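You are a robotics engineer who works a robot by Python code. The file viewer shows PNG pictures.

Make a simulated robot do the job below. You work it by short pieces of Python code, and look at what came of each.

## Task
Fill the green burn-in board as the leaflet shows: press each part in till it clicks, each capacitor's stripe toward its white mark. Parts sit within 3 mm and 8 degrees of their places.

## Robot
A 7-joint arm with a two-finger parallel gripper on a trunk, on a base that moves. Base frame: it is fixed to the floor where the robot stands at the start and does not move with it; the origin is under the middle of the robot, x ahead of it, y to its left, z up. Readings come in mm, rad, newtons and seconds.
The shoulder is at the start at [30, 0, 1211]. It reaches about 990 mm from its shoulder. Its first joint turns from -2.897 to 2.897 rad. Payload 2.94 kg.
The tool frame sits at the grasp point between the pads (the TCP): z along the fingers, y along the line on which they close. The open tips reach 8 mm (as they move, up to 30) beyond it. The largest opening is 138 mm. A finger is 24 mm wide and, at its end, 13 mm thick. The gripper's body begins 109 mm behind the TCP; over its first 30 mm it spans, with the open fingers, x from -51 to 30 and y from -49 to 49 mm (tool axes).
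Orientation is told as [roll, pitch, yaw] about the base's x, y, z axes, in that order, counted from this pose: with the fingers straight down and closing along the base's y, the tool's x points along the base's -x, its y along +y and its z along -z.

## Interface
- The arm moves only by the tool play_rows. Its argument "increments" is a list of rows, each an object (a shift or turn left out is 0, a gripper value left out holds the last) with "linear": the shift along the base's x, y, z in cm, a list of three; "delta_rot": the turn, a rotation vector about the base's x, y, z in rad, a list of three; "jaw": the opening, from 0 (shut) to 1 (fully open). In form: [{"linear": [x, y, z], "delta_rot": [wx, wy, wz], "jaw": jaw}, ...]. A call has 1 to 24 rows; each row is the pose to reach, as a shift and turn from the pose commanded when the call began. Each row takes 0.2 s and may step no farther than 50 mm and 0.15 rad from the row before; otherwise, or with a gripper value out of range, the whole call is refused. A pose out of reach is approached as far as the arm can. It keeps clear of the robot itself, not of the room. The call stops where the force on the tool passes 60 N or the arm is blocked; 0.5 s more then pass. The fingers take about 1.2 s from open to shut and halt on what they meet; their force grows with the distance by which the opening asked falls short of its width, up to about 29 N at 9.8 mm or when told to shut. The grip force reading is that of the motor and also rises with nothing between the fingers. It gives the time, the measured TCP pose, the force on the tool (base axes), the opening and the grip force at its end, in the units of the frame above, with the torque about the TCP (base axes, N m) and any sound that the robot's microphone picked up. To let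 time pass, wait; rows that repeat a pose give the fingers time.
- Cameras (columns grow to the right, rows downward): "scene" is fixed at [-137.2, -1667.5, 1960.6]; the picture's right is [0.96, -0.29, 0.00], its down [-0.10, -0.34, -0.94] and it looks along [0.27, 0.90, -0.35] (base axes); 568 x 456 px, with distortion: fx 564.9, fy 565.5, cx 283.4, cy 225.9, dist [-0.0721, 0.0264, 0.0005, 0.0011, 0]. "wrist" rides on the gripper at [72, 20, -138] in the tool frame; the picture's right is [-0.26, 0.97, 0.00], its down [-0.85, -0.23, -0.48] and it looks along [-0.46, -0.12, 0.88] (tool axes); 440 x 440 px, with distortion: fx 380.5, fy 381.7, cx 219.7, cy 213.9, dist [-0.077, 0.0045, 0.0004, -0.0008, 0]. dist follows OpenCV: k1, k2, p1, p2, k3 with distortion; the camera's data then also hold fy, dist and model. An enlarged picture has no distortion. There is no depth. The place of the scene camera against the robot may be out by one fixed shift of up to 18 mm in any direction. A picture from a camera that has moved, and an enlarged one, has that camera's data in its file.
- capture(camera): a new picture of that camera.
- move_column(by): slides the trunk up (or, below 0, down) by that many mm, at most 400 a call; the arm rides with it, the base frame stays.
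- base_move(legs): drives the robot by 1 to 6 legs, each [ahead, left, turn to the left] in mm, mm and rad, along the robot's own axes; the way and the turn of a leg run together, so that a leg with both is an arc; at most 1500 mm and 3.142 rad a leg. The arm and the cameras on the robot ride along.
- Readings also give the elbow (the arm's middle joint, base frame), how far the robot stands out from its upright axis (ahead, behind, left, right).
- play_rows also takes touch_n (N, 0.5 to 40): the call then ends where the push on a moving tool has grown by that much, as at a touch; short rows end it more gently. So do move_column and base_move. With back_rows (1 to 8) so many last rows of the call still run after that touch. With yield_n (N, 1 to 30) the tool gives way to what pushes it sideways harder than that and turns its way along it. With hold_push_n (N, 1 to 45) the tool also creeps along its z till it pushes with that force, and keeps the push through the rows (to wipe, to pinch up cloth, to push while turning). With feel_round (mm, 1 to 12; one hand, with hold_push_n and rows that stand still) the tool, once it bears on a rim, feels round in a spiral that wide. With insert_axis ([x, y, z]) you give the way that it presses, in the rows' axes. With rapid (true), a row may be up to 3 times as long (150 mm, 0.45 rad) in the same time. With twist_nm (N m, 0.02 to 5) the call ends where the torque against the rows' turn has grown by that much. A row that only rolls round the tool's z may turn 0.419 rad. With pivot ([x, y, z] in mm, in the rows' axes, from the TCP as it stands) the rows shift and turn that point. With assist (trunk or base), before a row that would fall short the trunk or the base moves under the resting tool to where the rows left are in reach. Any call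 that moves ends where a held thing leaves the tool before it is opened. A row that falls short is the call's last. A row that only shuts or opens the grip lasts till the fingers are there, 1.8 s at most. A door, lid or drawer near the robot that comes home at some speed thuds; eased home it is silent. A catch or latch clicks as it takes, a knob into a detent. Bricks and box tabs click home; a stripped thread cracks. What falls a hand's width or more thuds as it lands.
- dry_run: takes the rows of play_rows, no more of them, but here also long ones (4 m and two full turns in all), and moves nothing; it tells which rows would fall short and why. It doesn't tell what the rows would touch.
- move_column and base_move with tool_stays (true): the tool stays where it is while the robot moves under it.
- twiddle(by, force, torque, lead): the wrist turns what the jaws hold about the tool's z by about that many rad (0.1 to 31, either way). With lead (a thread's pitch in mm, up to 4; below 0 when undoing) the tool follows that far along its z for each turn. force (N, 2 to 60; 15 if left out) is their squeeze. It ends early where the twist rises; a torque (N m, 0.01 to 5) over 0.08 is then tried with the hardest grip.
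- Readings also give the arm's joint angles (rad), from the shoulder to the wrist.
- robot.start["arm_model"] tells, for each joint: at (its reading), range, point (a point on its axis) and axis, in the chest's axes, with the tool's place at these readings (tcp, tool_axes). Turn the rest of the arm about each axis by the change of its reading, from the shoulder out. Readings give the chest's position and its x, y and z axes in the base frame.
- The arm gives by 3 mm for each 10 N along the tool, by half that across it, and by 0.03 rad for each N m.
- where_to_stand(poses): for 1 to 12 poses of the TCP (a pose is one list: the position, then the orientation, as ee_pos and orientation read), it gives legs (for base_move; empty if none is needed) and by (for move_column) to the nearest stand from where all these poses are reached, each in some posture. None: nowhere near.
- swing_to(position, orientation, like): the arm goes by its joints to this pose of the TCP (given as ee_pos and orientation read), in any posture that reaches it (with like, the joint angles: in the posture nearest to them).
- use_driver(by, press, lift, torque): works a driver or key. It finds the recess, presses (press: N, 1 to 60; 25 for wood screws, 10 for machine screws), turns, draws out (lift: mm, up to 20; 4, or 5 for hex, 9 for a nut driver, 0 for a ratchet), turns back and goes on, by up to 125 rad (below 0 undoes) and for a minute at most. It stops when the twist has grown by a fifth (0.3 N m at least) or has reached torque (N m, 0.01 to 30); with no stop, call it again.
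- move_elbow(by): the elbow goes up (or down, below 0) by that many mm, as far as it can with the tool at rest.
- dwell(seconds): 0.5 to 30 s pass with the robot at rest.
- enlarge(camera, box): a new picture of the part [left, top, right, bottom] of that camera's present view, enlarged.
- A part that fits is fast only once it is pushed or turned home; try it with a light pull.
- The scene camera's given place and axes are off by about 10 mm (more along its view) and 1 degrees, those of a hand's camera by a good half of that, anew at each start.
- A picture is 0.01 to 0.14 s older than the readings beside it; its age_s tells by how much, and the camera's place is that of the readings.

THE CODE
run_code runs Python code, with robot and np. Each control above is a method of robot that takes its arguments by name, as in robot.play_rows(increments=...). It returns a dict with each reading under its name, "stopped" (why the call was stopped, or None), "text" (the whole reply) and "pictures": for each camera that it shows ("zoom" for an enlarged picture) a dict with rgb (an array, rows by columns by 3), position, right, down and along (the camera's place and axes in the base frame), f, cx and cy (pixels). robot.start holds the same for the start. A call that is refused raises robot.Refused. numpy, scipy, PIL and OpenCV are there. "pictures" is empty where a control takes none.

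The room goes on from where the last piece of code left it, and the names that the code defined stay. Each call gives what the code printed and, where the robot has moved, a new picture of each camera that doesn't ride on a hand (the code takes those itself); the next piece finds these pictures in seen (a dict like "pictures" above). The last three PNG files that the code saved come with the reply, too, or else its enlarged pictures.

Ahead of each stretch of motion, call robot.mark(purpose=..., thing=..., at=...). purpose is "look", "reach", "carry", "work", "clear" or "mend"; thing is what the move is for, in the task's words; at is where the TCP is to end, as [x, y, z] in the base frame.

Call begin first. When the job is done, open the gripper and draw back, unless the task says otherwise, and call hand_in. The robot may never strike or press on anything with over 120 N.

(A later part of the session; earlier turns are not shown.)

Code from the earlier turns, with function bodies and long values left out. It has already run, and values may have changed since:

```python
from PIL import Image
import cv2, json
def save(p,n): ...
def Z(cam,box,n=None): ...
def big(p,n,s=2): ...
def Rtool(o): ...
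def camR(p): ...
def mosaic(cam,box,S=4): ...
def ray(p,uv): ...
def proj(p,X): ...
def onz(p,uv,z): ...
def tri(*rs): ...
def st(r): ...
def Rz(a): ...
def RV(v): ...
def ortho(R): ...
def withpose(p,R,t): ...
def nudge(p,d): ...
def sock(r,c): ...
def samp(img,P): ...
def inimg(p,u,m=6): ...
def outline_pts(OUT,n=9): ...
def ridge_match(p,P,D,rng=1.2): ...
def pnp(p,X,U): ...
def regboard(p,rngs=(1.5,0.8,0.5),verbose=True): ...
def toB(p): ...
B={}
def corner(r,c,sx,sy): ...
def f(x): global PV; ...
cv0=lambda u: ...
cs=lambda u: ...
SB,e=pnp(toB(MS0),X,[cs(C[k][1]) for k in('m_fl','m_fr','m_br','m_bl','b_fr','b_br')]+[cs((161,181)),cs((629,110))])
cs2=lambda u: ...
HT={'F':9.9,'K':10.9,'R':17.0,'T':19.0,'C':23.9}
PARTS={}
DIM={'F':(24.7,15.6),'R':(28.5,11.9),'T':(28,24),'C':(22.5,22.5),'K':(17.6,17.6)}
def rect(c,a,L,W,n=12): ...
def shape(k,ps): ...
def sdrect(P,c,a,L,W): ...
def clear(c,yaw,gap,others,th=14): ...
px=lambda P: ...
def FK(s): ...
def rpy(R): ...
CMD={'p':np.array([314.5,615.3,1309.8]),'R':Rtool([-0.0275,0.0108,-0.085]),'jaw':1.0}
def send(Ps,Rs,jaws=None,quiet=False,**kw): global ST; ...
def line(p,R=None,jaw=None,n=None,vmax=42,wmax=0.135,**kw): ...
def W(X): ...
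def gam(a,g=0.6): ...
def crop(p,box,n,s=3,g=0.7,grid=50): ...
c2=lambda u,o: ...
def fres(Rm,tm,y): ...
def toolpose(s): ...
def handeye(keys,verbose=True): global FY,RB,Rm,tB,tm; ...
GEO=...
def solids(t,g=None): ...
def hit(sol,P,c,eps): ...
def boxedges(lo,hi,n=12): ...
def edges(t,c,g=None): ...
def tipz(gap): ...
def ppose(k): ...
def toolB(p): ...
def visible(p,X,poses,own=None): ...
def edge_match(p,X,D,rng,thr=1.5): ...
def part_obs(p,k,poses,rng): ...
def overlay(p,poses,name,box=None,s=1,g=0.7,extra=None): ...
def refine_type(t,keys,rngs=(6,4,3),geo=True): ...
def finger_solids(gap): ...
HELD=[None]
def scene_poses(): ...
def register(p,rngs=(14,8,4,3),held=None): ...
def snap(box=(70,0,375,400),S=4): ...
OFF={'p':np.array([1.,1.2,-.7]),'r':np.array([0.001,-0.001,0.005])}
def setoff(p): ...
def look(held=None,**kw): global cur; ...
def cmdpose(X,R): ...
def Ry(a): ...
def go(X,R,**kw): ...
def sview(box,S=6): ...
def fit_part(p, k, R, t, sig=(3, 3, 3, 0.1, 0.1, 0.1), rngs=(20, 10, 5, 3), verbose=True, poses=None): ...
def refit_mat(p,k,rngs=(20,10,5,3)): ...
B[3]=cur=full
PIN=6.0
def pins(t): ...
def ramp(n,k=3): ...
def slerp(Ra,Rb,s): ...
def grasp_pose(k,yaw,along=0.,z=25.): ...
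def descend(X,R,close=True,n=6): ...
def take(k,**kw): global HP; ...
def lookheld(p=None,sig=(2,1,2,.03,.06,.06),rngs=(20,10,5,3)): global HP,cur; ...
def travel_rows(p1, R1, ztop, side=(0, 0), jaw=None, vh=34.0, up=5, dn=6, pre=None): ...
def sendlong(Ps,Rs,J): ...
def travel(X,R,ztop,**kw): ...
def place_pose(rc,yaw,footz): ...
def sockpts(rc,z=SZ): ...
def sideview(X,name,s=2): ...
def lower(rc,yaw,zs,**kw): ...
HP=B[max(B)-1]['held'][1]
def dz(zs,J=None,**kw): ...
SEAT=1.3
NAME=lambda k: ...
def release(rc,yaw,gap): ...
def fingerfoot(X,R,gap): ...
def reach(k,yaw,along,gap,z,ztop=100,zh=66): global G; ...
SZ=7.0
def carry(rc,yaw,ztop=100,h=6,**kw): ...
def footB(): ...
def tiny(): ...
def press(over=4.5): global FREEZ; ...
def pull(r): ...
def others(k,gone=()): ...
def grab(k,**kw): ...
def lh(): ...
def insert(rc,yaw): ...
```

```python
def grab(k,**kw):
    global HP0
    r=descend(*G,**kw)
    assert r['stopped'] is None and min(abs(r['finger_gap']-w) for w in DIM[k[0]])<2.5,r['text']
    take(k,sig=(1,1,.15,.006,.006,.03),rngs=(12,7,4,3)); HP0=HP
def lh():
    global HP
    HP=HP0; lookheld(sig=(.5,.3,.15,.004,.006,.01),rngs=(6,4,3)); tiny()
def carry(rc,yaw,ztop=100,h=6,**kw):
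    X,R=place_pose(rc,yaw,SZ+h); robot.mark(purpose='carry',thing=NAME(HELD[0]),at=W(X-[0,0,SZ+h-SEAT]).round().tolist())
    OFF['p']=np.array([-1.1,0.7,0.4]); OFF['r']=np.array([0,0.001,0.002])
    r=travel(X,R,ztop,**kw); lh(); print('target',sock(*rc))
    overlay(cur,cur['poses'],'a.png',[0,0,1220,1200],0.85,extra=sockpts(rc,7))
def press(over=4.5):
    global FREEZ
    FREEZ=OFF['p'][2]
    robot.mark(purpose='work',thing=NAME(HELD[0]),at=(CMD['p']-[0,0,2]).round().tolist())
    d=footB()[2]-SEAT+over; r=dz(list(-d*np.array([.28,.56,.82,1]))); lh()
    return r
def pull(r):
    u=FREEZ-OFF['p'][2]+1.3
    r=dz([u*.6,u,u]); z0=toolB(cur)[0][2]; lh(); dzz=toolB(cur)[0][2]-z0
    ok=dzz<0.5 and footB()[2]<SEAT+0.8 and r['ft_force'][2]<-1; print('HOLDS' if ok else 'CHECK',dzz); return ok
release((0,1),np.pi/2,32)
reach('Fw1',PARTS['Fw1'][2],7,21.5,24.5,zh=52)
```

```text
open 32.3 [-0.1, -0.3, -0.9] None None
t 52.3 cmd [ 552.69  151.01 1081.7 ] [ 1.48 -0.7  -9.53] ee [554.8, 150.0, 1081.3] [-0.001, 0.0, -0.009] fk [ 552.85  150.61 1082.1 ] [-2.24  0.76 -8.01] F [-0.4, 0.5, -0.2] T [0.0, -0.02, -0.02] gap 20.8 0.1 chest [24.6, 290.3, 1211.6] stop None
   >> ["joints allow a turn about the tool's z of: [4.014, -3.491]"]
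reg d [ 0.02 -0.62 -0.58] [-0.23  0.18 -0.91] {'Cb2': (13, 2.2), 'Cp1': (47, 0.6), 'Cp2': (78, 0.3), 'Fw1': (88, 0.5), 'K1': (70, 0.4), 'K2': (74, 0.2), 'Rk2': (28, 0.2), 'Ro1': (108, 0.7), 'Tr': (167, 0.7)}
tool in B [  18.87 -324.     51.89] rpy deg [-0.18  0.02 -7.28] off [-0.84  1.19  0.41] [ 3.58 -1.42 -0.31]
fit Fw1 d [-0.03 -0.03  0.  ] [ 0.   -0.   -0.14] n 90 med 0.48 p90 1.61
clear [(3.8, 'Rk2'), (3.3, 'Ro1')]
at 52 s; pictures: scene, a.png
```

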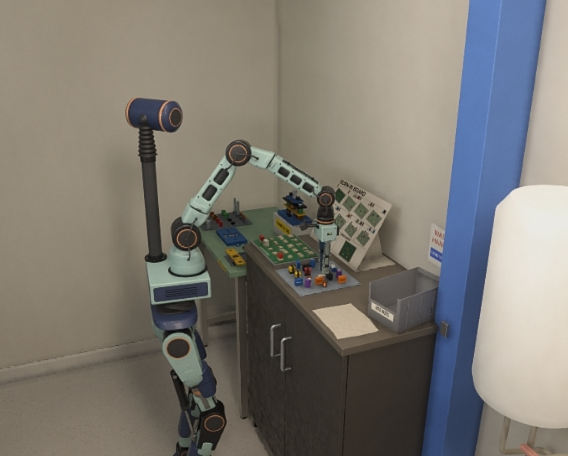

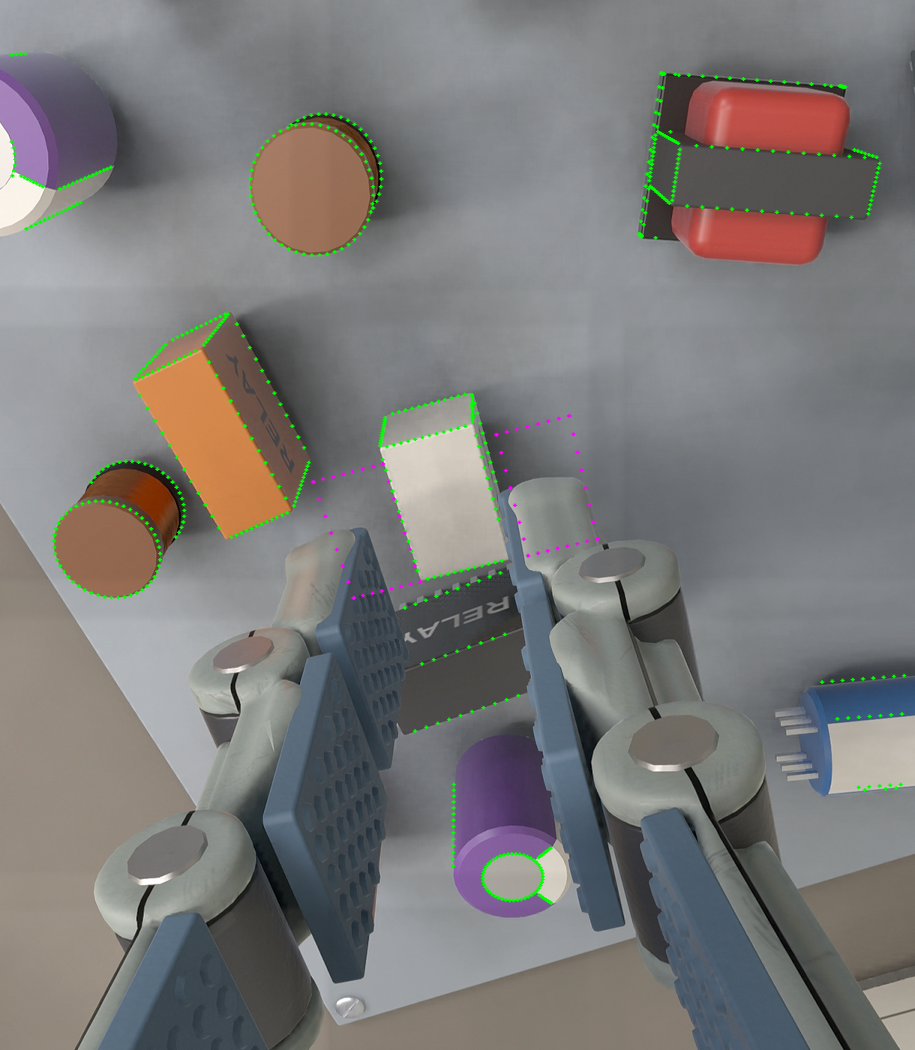

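```python
grab('Fw1'); carry((0,3),-np.pi/2,up=6)
```

```text
t 54.5 cmd [ 552.4   151.7  1054.31] [  4.56  -1.07 -13.82] ee [553.5, 151.5, 1053.8] [0.008, -0.005, -0.017] fk [ 551.86  151.92 1054.38] [  6.34   0.08 -16.93] F [1.0, 0.3, -0.4] T [-0.01, 0.01, -0.01] gap 15.7 29.0 chest [24.6, 290.2, 1211.6] stop None
   >> ['mean force: [-0.14, -0.08, 0.14]', "joints allow a turn about the tool's z of: [4.014, -3.491]"]
reg d [ 0.79 -0.54  0.18] [ 1.51 -0.29 -1.07] {'Cb2': (1, 2.0), 'Cp1': (7, 0.7), 'Cp2': (77, 0.2), 'K1': (70, 0.4), 'K2': (57, 0.4), 'Rk2': (14, 0.3), 'Ro1': (106, 0.6), 'Tr': (147, 0.9)}
tool in B [  18.73 -322.47   24.99] rpy deg [ 0.42 -0.1  -7.78] off [-0.8   0.36 -0.08] [-3.8   0.51  4.2 ]
fit Fw1 d [ 0.79  1.46 -0.03] [-0.18 -0.3  -0.29] n 77 med 0.38 p90 1.23
in hand: top [ 6.96  0.05 14.86] rot [-0.15 -0.2   0.48] | in B: top [  11.89 -321.38   10.13] foot [  12.03 -321.28  -13.58] rot [ 0.27 -0.31 -7.3 ]
t 59.2 cmd [ 433.88  403.33 1081.61] [    1.49     4.61 -1459.41] ee [434.6, 402.4, 1082.3] [0.004, 0.007, -1.459] fk [ 434.97  403.53 1083.28] [    5.32     6.34 -1457.88] F [-1.2, -0.6, -1.0] T [-0.03, 0.03, 0.0] gap 15.7 28.7 chest [24.5, 290.1, 1211.6] stop None
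   >> ["joints allow a turn about the tool's z of: [2.269, -4.887]"]
reg d [-0.13 -0.94 -0.93] [-0.24  1.21 -1.23] {'Fr2': (38, 0.5), 'Ty2': (34, 0.3), 'board': (202, 0.2)}
tool in B [-69.33 -59.38  52.38] rpy deg [  0.22   0.3  -90.37] off [-0.96  1.09 -0.45] [-1.92  2.02  0.05]
fit Fw1 d [-0.01  0.03 -0.1 ] [-0.11  1.02  0.6 ] n 77 med 0.5 p90 1.57
in hand: top [ 6.77  0.06 14.76] rot [-0.04  0.82 -0.12] | in B: top [-69.17 -52.53  37.66] foot [-69.09 -52.07  13.96] rot [  0.18   1.12 -90.49]
target [-69. -52.   0.]
at 59 s; pictures: scene, a.png
```

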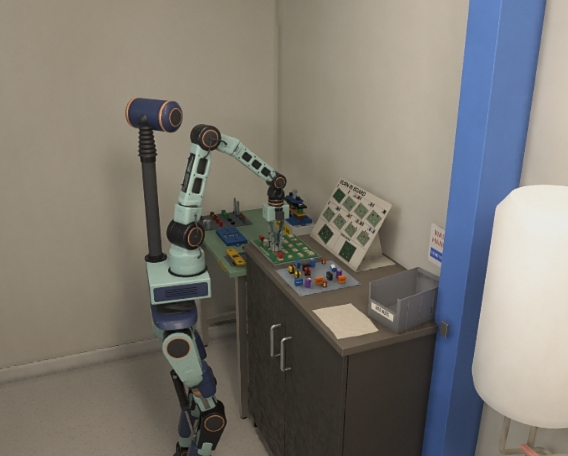

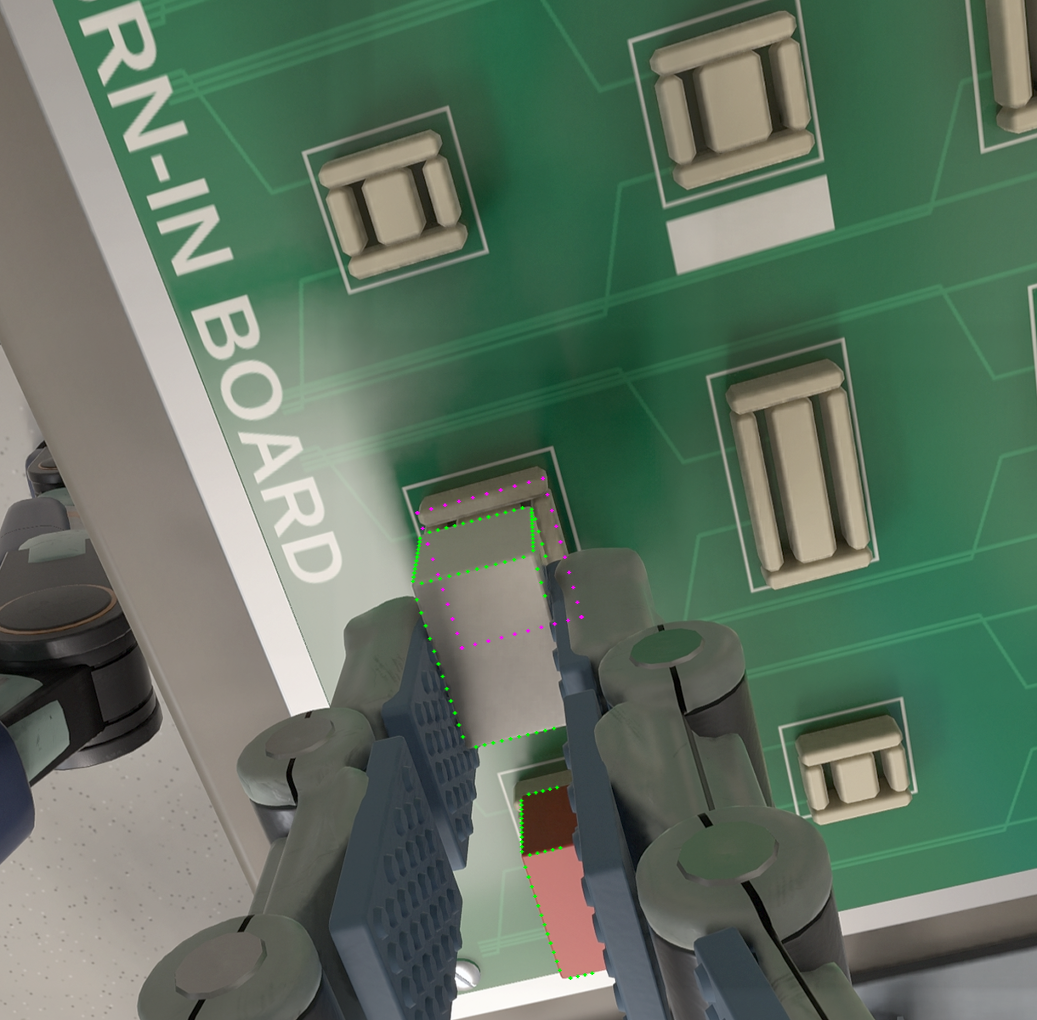

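```python
def lh():
    global HP
    HP=HP0; lookheld(sig=(.5,.3,.15,.002,.002,.01),rngs=(6,4,3)); tiny()
lh(); ok=insert((0,3),-np.pi/2)
def tiles(k,views,name,ex=None,zc=-11,half=14,size=330,ncol=5):
    out=[]
    for lab,p in views:
        c=np.r_[PARTS[k][:2],zc]; u=proj(p,c); dist=np.linalg.norm(c-p['position']); dep=(c-p['position'])@p['along']
        el=np.degrees(np.arcsin((p['position'][2]-zc)/dist))
        if dep<0 or not inimg(p,u,20) or el>54: continue
        s=size/(2*half*p['f']/dep); M=np.array([[s,0,size/2-s*u[0]],[0,s,size/2-s*u[1]]])
        a=gam(cv2.warpAffine(p['rgb'],M,(size,size),flags=cv2.INTER_CUBIC),.55)
        if ex is not None:
            for q in proj(p,ex)*s+M[:,2]: cv2.circle(a,(int(q[0]),int(q[1])),2,(255,0,255),-1)
        cv2.putText(a,'%s %s el%d'%(k,lab,el),(3,15),0,.5,(255,255,0),1); out.append(a)
    return out
def sheet(out,name,ncol=5):
    out=out+[out[0]*0]*(-len(out)%ncol); Image.fromarray(np.vstack([np.hstack(out[i:i+ncol]) for i in range(0,len(out),ncol)])).save(name)
S1=sview([270,235,365,311])
views=[('S0',SB),('S1',S1)]+[(str(v),B[v]) for v in B]
sheet(sum([tiles(k,views,'') for k in('K1','K2','K3')],[]),'b.png')
```

```text
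reg d [-0.13 -0.94 -0.93] [-0.25  1.21 -1.23] {'Fr2': (38, 0.5), 'Ty2': (34, 0.3), 'board': (202, 0.2)}
tool in B [-69.33 -59.38  52.38] rpy deg [  0.22   0.3  -90.37] off [-0.96  1.09 -0.45] [-1.91  2.02  0.06]
fit Fw1 d [ 0.08  0.05 -0.15] [-0.04  0.01  0.65] n 74 med 0.73 p90 1.46
in hand: top [ 7.04  0.09 14.71] rot [-0.12 -0.19 -0.17] | in B: top [-69.13 -52.26  37.72] foot [-69.09 -52.22  14.01] rot [  0.1    0.12 -90.54]
t 60.6 cmd [ 434.07  403.66 1070.91] [   -0.35     2.62 -1449.98] ee [434.7, 403.2, 1070.5] [0.001, 0.007, -1.451] fk [ 434.16  403.34 1071.49] [    1.61     6.63 -1450.14] F [0.2, 0.8, -0.2] T [0.02, 0.0, -0.02] gap 15.7 29.2 chest [24.5, 290.2, 1211.6] stop None
   >> ["joints allow a turn about the tool's z of: [2.269, -4.887]"]
reg d [ 0.62 -1.09 -0.37] [ 0.32 -0.19 -0.13] {'Fr2': (41, 0.5), 'Ty2': (51, 0.4), 'board': (182, 0.2)}
tool in B [-69.09 -59.37  41.15] rpy deg [  0.1    0.35 -89.86] off [-1.    1.37  0.09] [-4.65  1.42  0.56]
fit Fw1 d [ 0.02  0.02 -0.17] [-0.02  0.04  0.89] n 77 med 0.57 p90 2.13
in hand: top [ 6.97  0.06 14.69] rot [-0.13 -0.16 -0.4 ] | in B: top [-69.02 -52.3   26.5 ] foot [-69.04 -52.23   2.8 ] rot [ -0.03   0.19 -90.26]
t 61.5 cmd [ 434.07  403.66 1064.91] [   -0.35     2.62 -1449.98] ee [435.6, 403.0, 1070.7] [0.004, 0.004, -1.45] fk [ 435.22  402.5  1068.55] [    5.07     5.22 -1450.24] F [-2.4, 0.1, 13.6] T [-0.05, 0.01, -0.01] gap 15.7 28.7 chest [24.7, 288.7, 1210.0] stop None
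   >> ["joints allow a turn about the tool's z of: [2.269, -4.887]", 'heard: snap']
reg d [-0.29  0.08  0.5 ] [ 1.49 -0.4  -0.37] {'Fr2': (41, 0.5), 'Ty2': (48, 0.5), 'board': (178, 0.2)}
tool in B [-69.08 -58.95  40.03] rpy deg [  0.3    0.31 -89.86] off [-0.97  0.96 -4.79] [-4.36  5.01  0.59]
fit Fw1 d [ 0.08  0.01 -0.17] [-0.02 -0.    0.83] n 77 med 0.57 p90 1.96
in hand: top [ 7.04  0.06 14.68] rot [-0.14 -0.2  -0.34] | in B: top [-68.96 -51.84  25.38] foot [-68.89 -51.79   1.68] rot [  0.16   0.11 -90.2 ]
t 62.2 cmd [ 434.07  403.66 1071.09] [   -0.35     2.62 -1449.98] ee [435.6, 403.1, 1070.7] [0.005, 0.002, -1.45] fk [ 435.28  402.39 1069.1 ] [    5.74     2.91 -1451.03] F [-0.2, 0.5, -2.7] T [-0.07, -0.13, 0.02] gap 15.7 29.0 chest [25.3, 289.2, 1210.1] stop None
   >> ["joints allow a turn about the tool's z of: [2.269, -4.887]"]
reg d [-0.33  0.23  0.14] [0.88 0.56 0.42] {'Fr2': (41, 0.5), 'Ty2': (41, 0.4), 'board': (178, 0.2)}
tool in B [-69.08 -58.87  40.05] rpy deg [  0.29   0.14 -89.85] off [-0.96  0.87  1.36] [-1.53  5.17  0.34]
fit Fw1 d [ 0.08  0.01 -0.15] [-0.02  0.05  0.9 ] n 77 med 0.52 p90 2.0
in hand: top [ 7.03  0.05 14.7 ] rot [-0.13 -0.15 -0.41] | in B: top [-68.97 -51.8   25.37] foot [-68.91 -51.81   1.66] rot [  0.16  -0.01 -90.26]
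HOLDS 0.025074068406297556
at 62 s; pictures: scene, a.png, b.png
```

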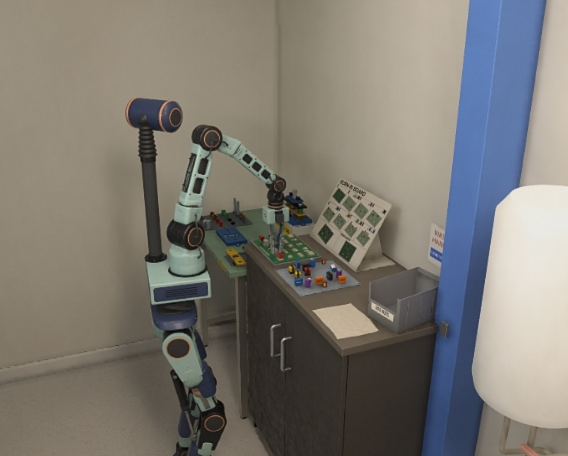

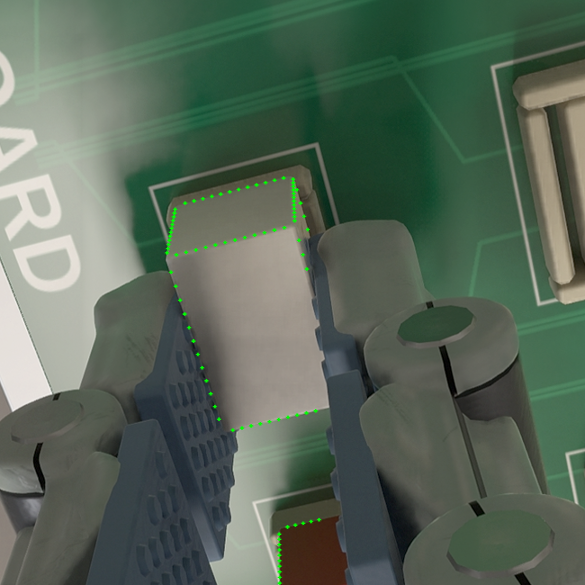

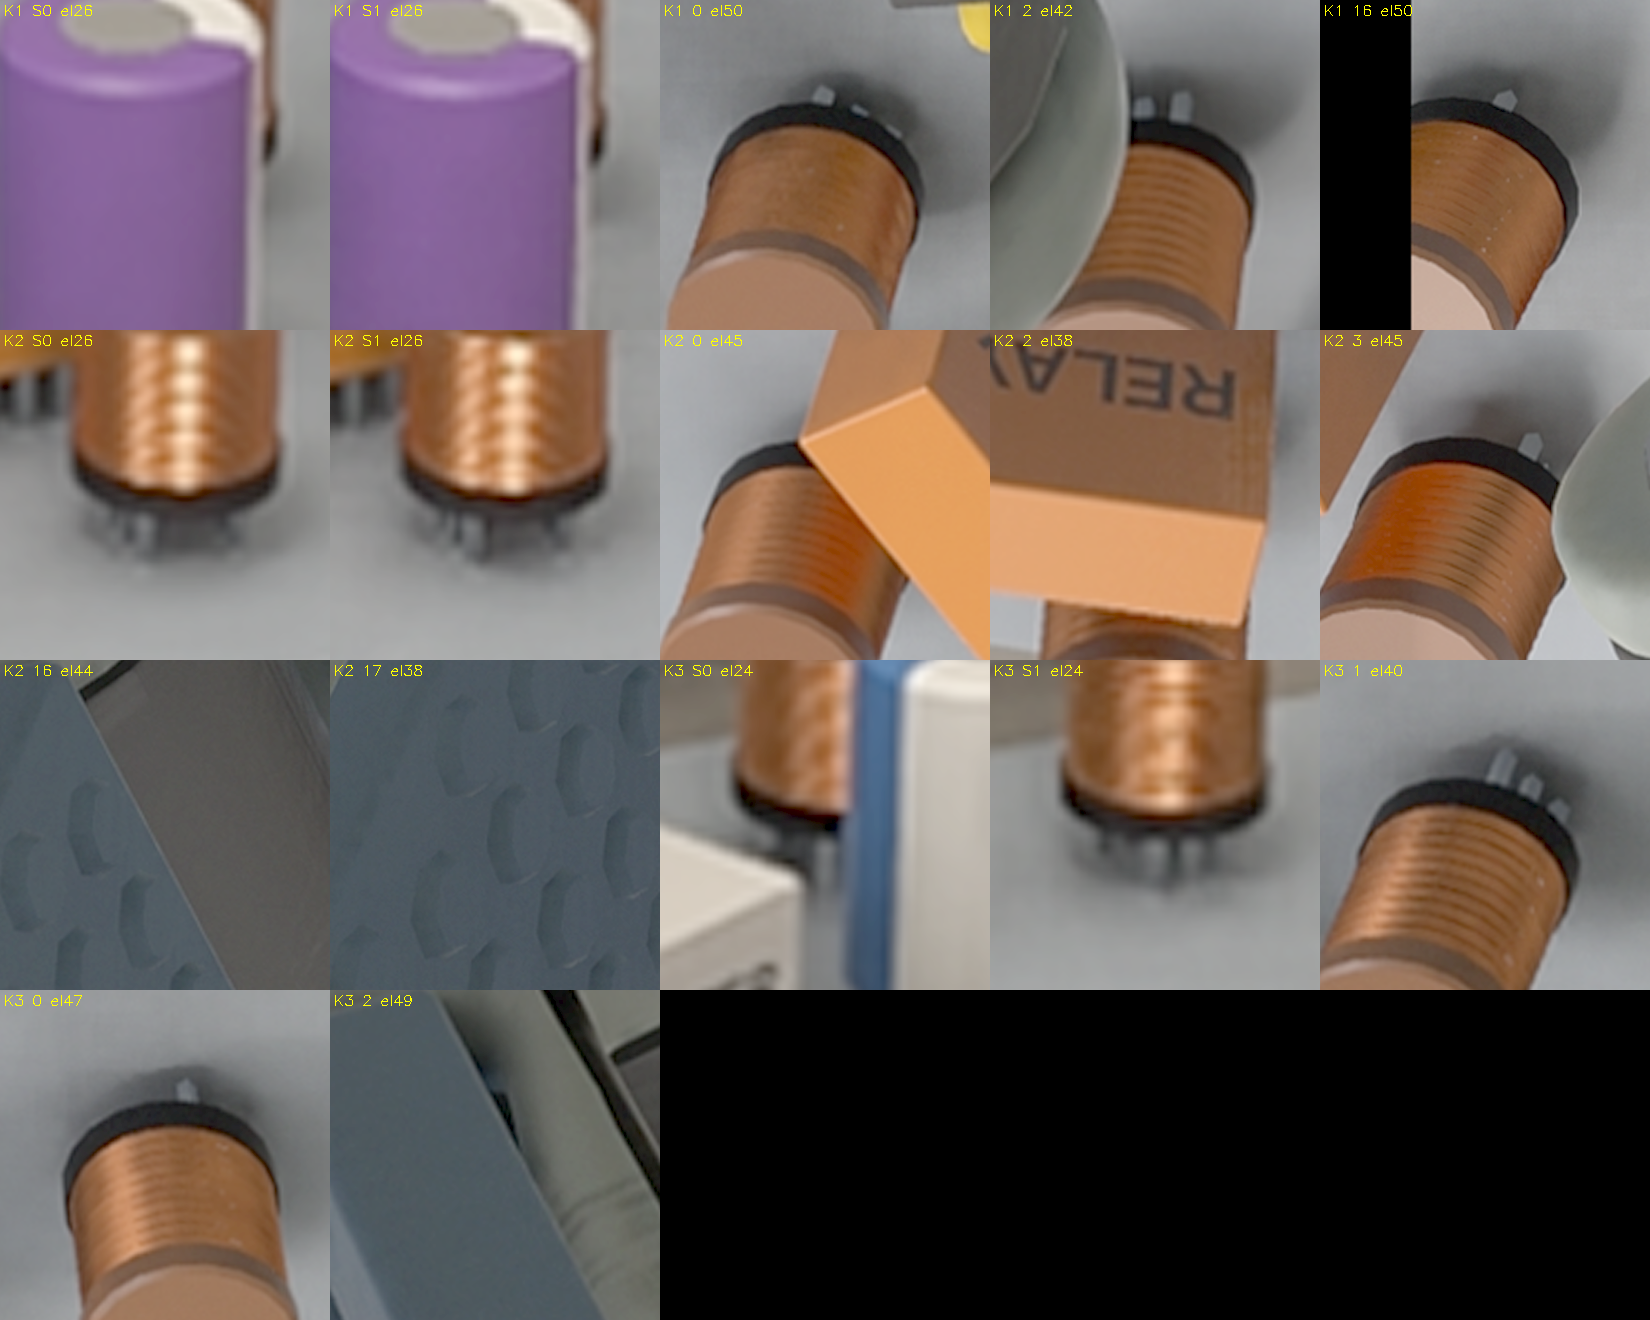

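```python
VD=dict(views)
def tilepx(k,v,q,zc=-11,half=14,size=330):
    p=VD[v]; c=np.r_[PARTS[k][:2],zc]; u=proj(p,c); dep=(c-p['position'])@p['along']; s=size/(2*half*p['f']/dep); return p,u+(np.array(q)-size/2)/s
print(tri(ray(*tilepx('K3','1',(184,98))),ray(*tilepx('K3','0',(186,100)))), tri(ray(*tilepx('K1','2',(193,101))),ray(*tilepx('K1','16',(186,101)))))
for k,v,q in [('K1','0',(165,96)),('K1','0',(199,116)),('K1','2',(193,101)),('K1','2',(155,106)),('K1','16',(186,101)),('K2','3',(213,114)),('K2','S1',(148,228)),('K2','S1',(225,205)),('K3','1',(184,98)),('K3','1',(215,122)),('K3','1',(242,148)),('K3','0',(186,100))]:
    X=onz(*tilepx(k,v,q),-13.6)[:2]-PARTS[k][:2]; print(k,v,X,np.linalg.norm(X).round(2),np.degrees(np.arctan2(X[1],X[0])).round(1))
def topview(p,c,z,half,size,g=.6):
    t=np.linspace(half,-half,size); X=np.stack(np.broadcast_arrays(c[0]+t[:,None],c[1]+t[None,:],z),-1); return gam(samp(p['rgb'],proj(p,X)),g)
out=[]
for p,rc in [(cur,(0,2)),(cur,(1,2)),(cur,(1,3))]:
    a=topview(p,sock(*rc),6.3,12,481)
    for m in range(-10,11): cv2.line(a,(240+20*m,0),(240+20*m,14 if m%5 else 30),(255,0,0)); cv2.line(a,(0,240+20*m),(14 if m%5 else 30,240+20*m),(255,0,0))
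    out.append(a)
sheet(out,'a.png',3)
```

```text
(array([  83.26, -187.61,  -13.53]), [np.float64(0.09254830685765936), np.float64(0.09254830685765124)]) (array([ -40.23, -315.96,  -13.42]), [np.float64(0.11724998092353642), np.float64(0.11724998092340574)])
K1 0 [-4.74  2.35] 5.29 153.6
K1 0 [-1.68  3.88] 4.23 113.5
K1 2 [1.22 5.2 ] 5.34 76.8
K1 2 [-1.82  3.86] 4.27 115.2
K1 16 [1.01 4.99] 5.09 78.6
K2 3 [4.35 2.71] 5.12 31.9
K2 S1 [-4.27 -5.39] 6.88 -128.4
K2 S1 [ 3.71 -4.07] 5.51 -47.6
K3 1 [-3.88  3.78] 5.42 135.7
K3 1 [-0.42  4.54] 4.56 95.3
K3 1 [3.09 4.84] 5.74 57.4
K3 0 [-3.63  3.73] 5.2 134.3
at 62 s; pictures: a.png
```

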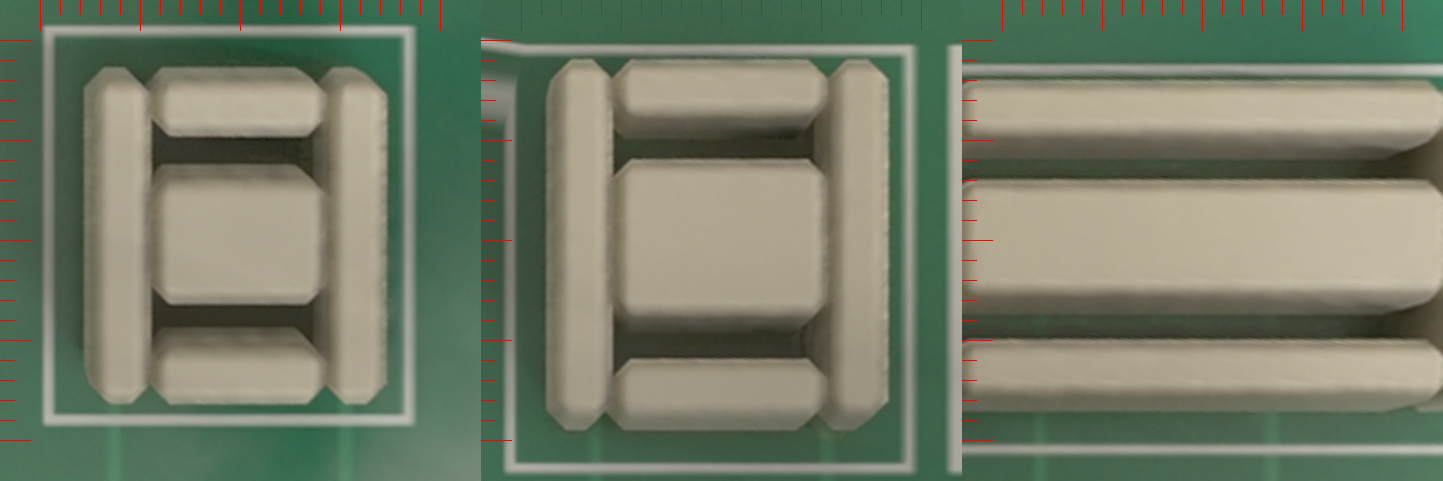

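```python
PARTS['K1'][2]=np.radians(25.2); PARTS['K2'][2]=np.radians(84.5); PARTS['K3'][2]=np.radians(6.3)
def pins(t):
    nx,px_,wy={'F':(5,3.6,5.7),'R':(7,3.8,4.0),'K':(3,3.3,4.2),'C':(3,4.3,4.9),'T':(6,3.8,8.4)}[t]
    return np.array([[(i-(nx-1)/2)*px_,s_*wy,-(HT[t]+7.8+PIN)] for s_ in(-1,1) for i in range(nx)])
release((0,3),-np.pi/2,25)
reach('K1',np.radians(-82),0,25,22.5,zh=60)
```

```text
open 25.0 [-0.3, -1.0, -0.1] None None
t 66.3 cmd [ 492.42  146.37 1089.71] [    1.07     1.24 -1311.86] ee [492.8, 146.4, 1090.2] [-0.003, 0.005, -1.32] fk [ 492.25  145.81 1089.39] [   -3.04     4.92 -1319.08] F [0.8, 0.1, -0.1] T [-0.01, 0.01, 0.0] gap 25.0 0.0 chest [24.3, 289.4, 1210.7] stop None
   >> ["joints allow a turn about the tool's z of: [2.793, -4.887]"]
reg d [ 0.45 -0.15  0.23] [-4.56  1.62  1.43] {'Cp1': (44, 0.4), 'K1': (72, 0.3), 'Rb1': (54, 0.5), 'Rk2': (47, 1.0), 'Tr': (136, 0.6), 'Ty1': (157, 0.8)}
tool in B [ -41.83 -320.76   60.46] rpy deg [ -0.3   -0.02 -82.26] off [-0.46  0.48 -0.16] [ 2.17 -5.96  6.06]
fit K1 d [-0.04  0.05 -0.  ] [-0.  0.  0.] n 72 med 0.2 p90 0.55
clear [(14.4, 'Ro1'), (8.6, 'Rb1')]
at 66 s; pictures: scene, a.png
```

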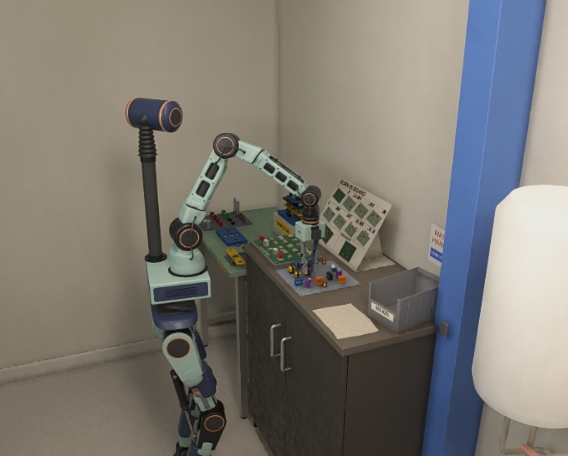

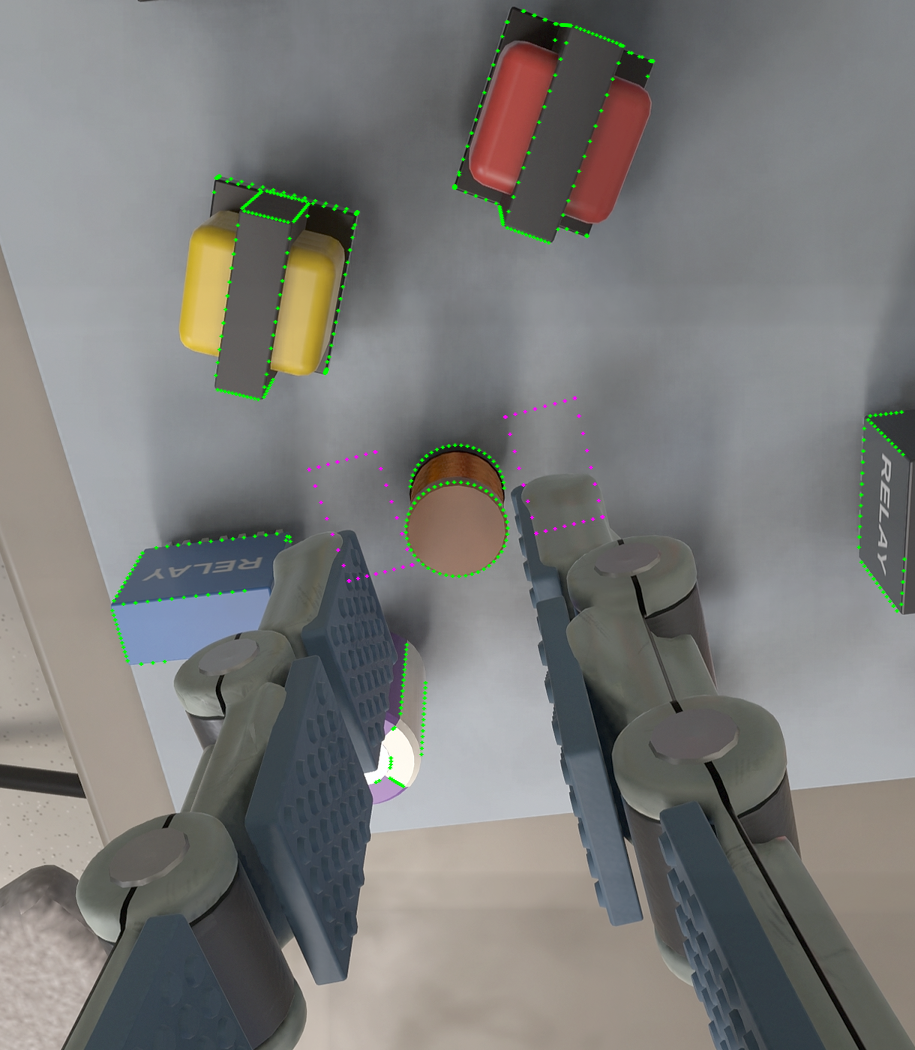

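```python
def facets(p,k,poses):
    R,t=poses[k]; a=np.linspace(0,2*np.pi,360,endpoint=False); r=GEO['K'][0]
    X=np.c_[r*np.cos(a),r*np.sin(a),a*0]@R.T+t; D=np.c_[-np.sin(a),np.cos(a),a*0]@R.T
    ok,u,n=edge_match(p,X,D,3,1.0); ok&=visible(p,X,poses,k); e=((u-proj(p,X))*n).sum(1)*np.sign(((proj(p,X)-proj(p,t))*n).sum(1))
    if ok.sum()<40: return None
    out=[]
    for m in range(12,41):
        A=np.c_[np.cos(m*a),np.sin(m*a),a*0+1,np.cos(a),np.sin(a),np.cos(2*a),np.sin(2*a)][ok]; c=np.linalg.lstsq(A,e[ok],rcond=None)[0]
        out.append((round(float(np.hypot(*c[:2])),2),m,round(float(np.degrees(np.arctan2(c[1],c[0]))/m),1)))
    return max(out)
for k in('K1','K2','K3'):
    print(k,[(v,facets(B[v],k,{a:ppose(a) for a in B[v]['mat']})) for v in B if inimg(B[v],proj(B[v],ppose(k)[1]))])
def grab(k,**kw):
    global HP0
    r=descend(*G,**kw)
    assert r['stopped'] is None and min(abs(r['finger_gap']-w) for w in DIM[k[0]])<2.5,r['text']
    take(k,sig=(1,1,.15,.006,.006,.03 if k[0]!='K' else 1e-5),rngs=(12,7,4,3)); HP0=HP
    if k[0]=='K': print('facets',facets(cur,k,cur['poses']))
def lh():
    global HP
    HP=HP0; lookheld(sig=(.5,.3,.15,.002,.002,.01 if HELD[0][0]!='K' else 1e-5),rngs=(6,4,3)); tiny()
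    if HELD[0][0]=='K': print('facets',facets(cur,HELD[0],cur['poses']))
def sidepins(rc,name='b.png'):
    X=sock(*rc)+[0,0,14]; u=proj(SB,X)/6+[240,225]
    ps=[Z('scene',[int(u[0]-30),int(u[1]-24),int(u[0]+30),int(u[1]+24)]) for i in range(2)]; p=withpose(ps[0],camR(SB),SB['position']); p['rgb']=np.mean([q['rgb'] for q in ps],0).astype(np.uint8)
    c=proj(p,X); s=6; M=np.array([[s,0,300-s*c[0]],[0,s,300-s*c[1]]]); a=gam(cv2.warpAffine(p['rgb'],M,(600,600),flags=cv2.INTER_CUBIC),.7); b=a.copy()
    R,t=cur['poses'][HELD[0]]
    for q in proj(p,pins(HELD[0][0])@R.T+t)*s+M[:,2]: cv2.circle(b,(int(q[0]),int(q[1])),2,(255,0,255),-1)
    Image.fromarray(np.hstack([a,b])).save(name)
grab('K1'); carry((0,2),np.pi/2); sidepins((0,2))
```

```text
K1 [(0, (0.23, 16, -0.5)), (2, None), (23, (0.3, 22, 1.0)), (24, (0.4, 20, -0.1)), (30, (0.3, 20, 0.9))]
K2 [(0, (0.16, 14, 12.4)), (2, (0.19, 15, -6.9)), (3, (0.32, 20, 0.8)), (16, None), (17, None), (23, (0.27, 20, 0.0)), (24, (0.34, 20, 0.8)), (30, None)]
K3 [(1, (0.25, 12, -9.9)), (0, (0.17, 13, 6.9)), (2, None), (16, (0.32, 20, -0.6)), (17, (0.44, 20, -0.6))]
t 68.6 cmd [ 492.86  146.07 1051.75] [    6.29     1.57 -1307.3 ] ee [492.7, 146.6, 1051.7] [0.005, -0.002, -1.31] fk [ 492.46  146.79 1051.2 ] [    5.13    -0.31 -1309.04] F [-0.3, 0.5, 0.7] T [0.0, 0.01, 0.0] gap 17.9 29.0 chest [24.1, 289.4, 1210.7] stop None
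   >> ['mean force: [0.09, -0.05, 0.04]', "joints allow a turn about the tool's z of: [2.793, -4.887]"]
reg d [ 0.69 -0.46  0.21] [-0.28  3.65  0.32] {'Cp1': (14, 1.1), 'Rb1': (50, 0.4), 'Tr': (134, 0.6), 'Ty1': (156, 0.7)}
tool in B [ -41.37 -320.39   22.15] rpy deg [  0.08  -0.09 -81.75] off [-0.41 -0.28  0.19] [ 3.34 -4.13  1.7 ]
fit K1 d [-0.31 -0.34  0.02] [ 0.36 -0.34 -0.  ] n 34 med 1.06 p90 2.81
in hand: top [-1.54  0.13 10.39] rot [ -0.04   0.69 106.97] | in B: top [ -41.   -321.91   11.76] foot [ -41.23 -322.09  -13.62] rot [-0.15  0.64 25.22]
facets (0.69, 12, 7.7)
t 72.7 cmd [ 425.56  461.96 1078.91] [  12.13    5.58 -176.3 ] ee [426.9, 461.5, 1079.5] [0.013, 0.007, -0.177] fk [ 425.04  460.9  1079.4 ] [  11.59    7.26 -176.8 ] F [0.8, -0.4, -1.3] T [0.02, 0.02, 0.0] gap 17.9 29.1 chest [24.2, 289.5, 1210.7] stop None
   >> ["joints allow a turn about the tool's z of: [2.618, -4.538]"]
reg d [0.53 0.22 0.23] [-0.45  0.57  0.08] {'Fr2': (43, 0.4), 'Fw1': (36, 0.4), 'Fw2': (98, 1.0), 'board': (197, 0.1)}
tool in B [-71.06   0.36  49.93] rpy deg [  0.6    0.41 -16.88] off [-0.53  0.61 -0.75] [ 0.35 -2.11  0.47]
fit K1 d [0.02 0.01 0.04] [ 0.05 -0.07 -0.  ] n 43 med 0.96 p90 2.79
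in hand: top [-1.51  0.15 10.43] rot [ -0.09   0.76 106.97] | in B: top [-69.62   0.19  39.49] foot [-69.67   0.16  14.11] rot [ 0.12  0.06 90.09]
facets (0.73, 22, -6.3)
target [-69.   0.   0.]
at 73 s; pictures: scene, a.png, b.png
```

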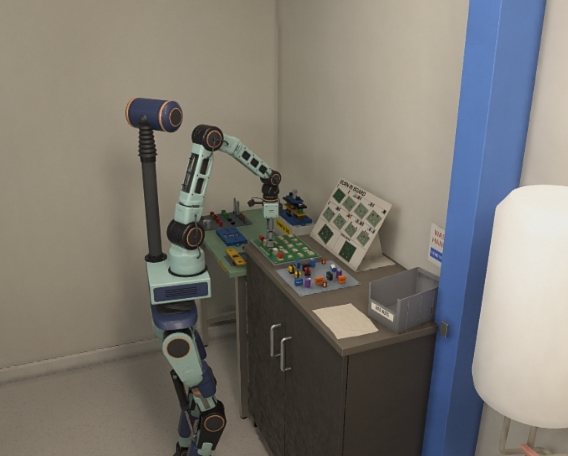

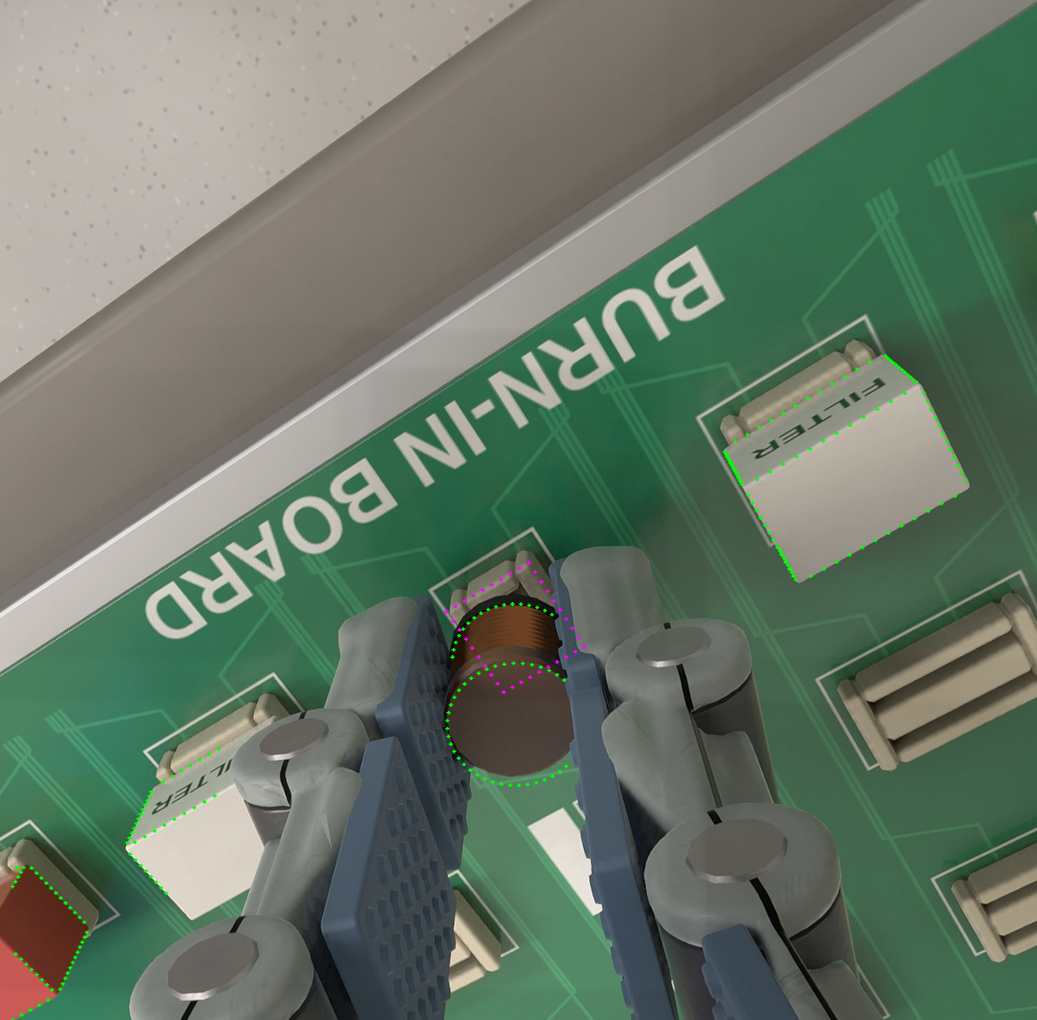

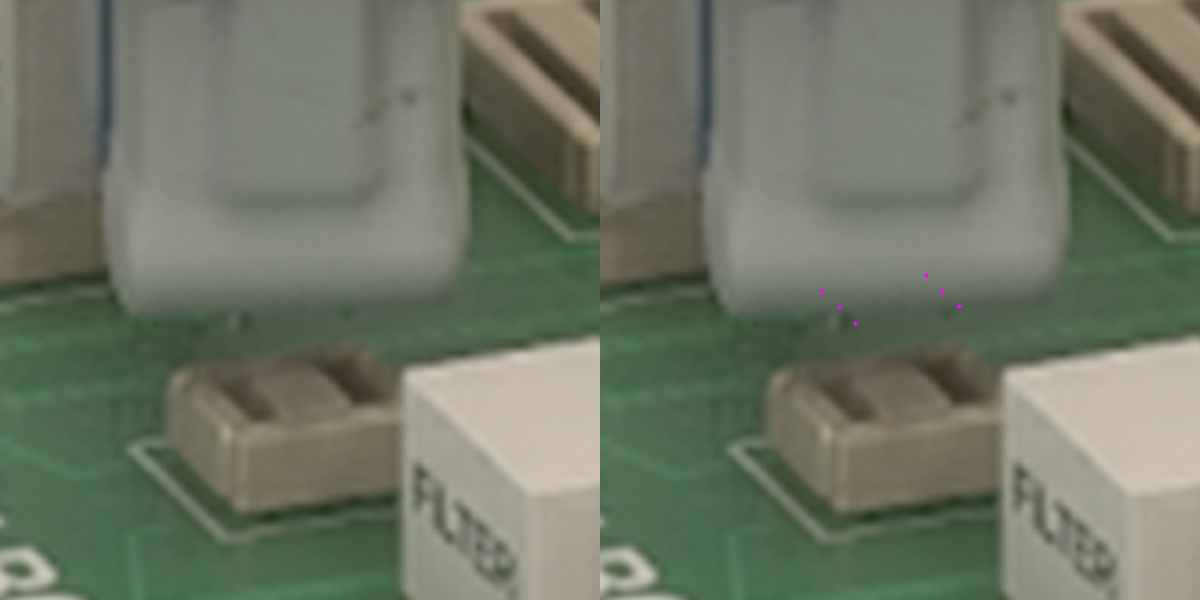

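```python
def score(p,k,pose):
    R,t=pose; idx,u,n,c=part_obs(p,k,{k:pose},3); e=((proj(p,edges(k[0],c)[0][idx]@R.T+t)-u)*n).sum(1); return np.exp(-.5*(e/1.2)**2).sum()
def multifit(p,k,base,sig):
    pt=withpose(p,Rm,tm); res=[]
    for dx in np.arange(-3,3.1,.6):
        q=fit_part(pt,k,base[0],np.array([base[1][0]+dx,0.05,base[1][2]]),sig=sig,rngs=(6,4,3),verbose=False,poses={}); res.append((score(pt,k,q),q))
    print('scores',[(int(s),round(float(q[1][0]),1)) for s,q in res]); return max(res,key=lambda a:a[0])[1]
def take(k,p=None):
    global HP,HP0
    HELD[0]=k; p=snap() if p is None else p; Rp,tp=ppose(k)
    for i in range(2):
        t,R=toolB(p); HP=(R.T@Rp,R.T@(tp-t))
        if i==0: p=register(p,held=HP)
    HP0=HP=multifit(p,k,HP,(1,.5,.15,.005,.005,.03 if k[0]!='K' else 1e-5))
    lookheld(p=p,sig=(.1,.1,.05,.001,.001,1e-5),rngs=(3,))
    if k[0]=='K': print('facets',facets(cur,k,cur['poses']))
def grab(k,**kw):
    r=descend(*G,**kw)
    assert r['stopped'] is None and min(abs(r['finger_gap']-w) for w in DIM[k[0]])<2.5,r['text']
    take(k)
take('K1',B[max(B)-1]); lh(); overlay(cur,cur['poses'],'a.png',[450,580,780,980],2.5); sidepins((0,2))
```

```text
reg d [ 0.   -0.   -0.01] [ 0.03  0.27 -0.  ] {'Cp1': (14, 1.1), 'Rb1': (50, 0.3), 'Tr': (135, 0.6), 'Ty1': (156, 0.6)}
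scores [(16, -3.7), (17, -3.4), (20, -1.8), (19, -1.7), (25, -1.1), (30, -0.7), (49, -0.2), (49, -0.2), (25, 0.9), (21, 1.7), (20, 2.4)]
reg d [ 0. -0. -0.] [ 0.02  0.06 -0.  ] {'Cp1': (14, 1.1), 'Rb1': (50, 0.3), 'Tr': (135, 0.6), 'Ty1': (156, 0.6)}
tool in B [ -41.37 -320.39   22.14] rpy deg [  0.07  -0.09 -81.75] off [-67.71 315.61  27.36] [  12.89   -3.15 1132.66]
fit K1 d [ 0.  0. -0.] [-0. -0.  0.] n 54 med 0.27 p90 0.96
in hand: top [-0.22  0.08 10.55] rot [  0.08   0.03 106.95] | in B: top [ -41.24 -320.6    11.59] foot [ -41.24 -320.61  -13.79] rot [-0.02 -0.01 25.2 ]
facets (0.27, 14, 1.3)
reg d [0.53 0.22 0.23] [-0.47  0.58  0.07] {'Fr2': (43, 0.4), 'Fw1': (36, 0.3), 'Fw2': (98, 1.0), 'board': (196, 0.1)}
tool in B [-71.06   0.36  49.93] rpy deg [  0.6    0.41 -16.88] off [-0.53  0.61 -0.75] [ 0.38 -2.12  0.49]
fit K1 d [-0.02  0.01  0.09] [-0. -0.  0.] n 55 med 0.34 p90 0.93
in hand: top [-0.23  0.09 10.64] rot [  0.08   0.03 106.95] | in B: top [-70.85   0.5   39.29] foot [-70.99   0.8   13.91] rot [ 0.3  -0.67 90.07]
facets (0.33, 20, 0.9)
at 73 s; pictures: a.png, b.png
```

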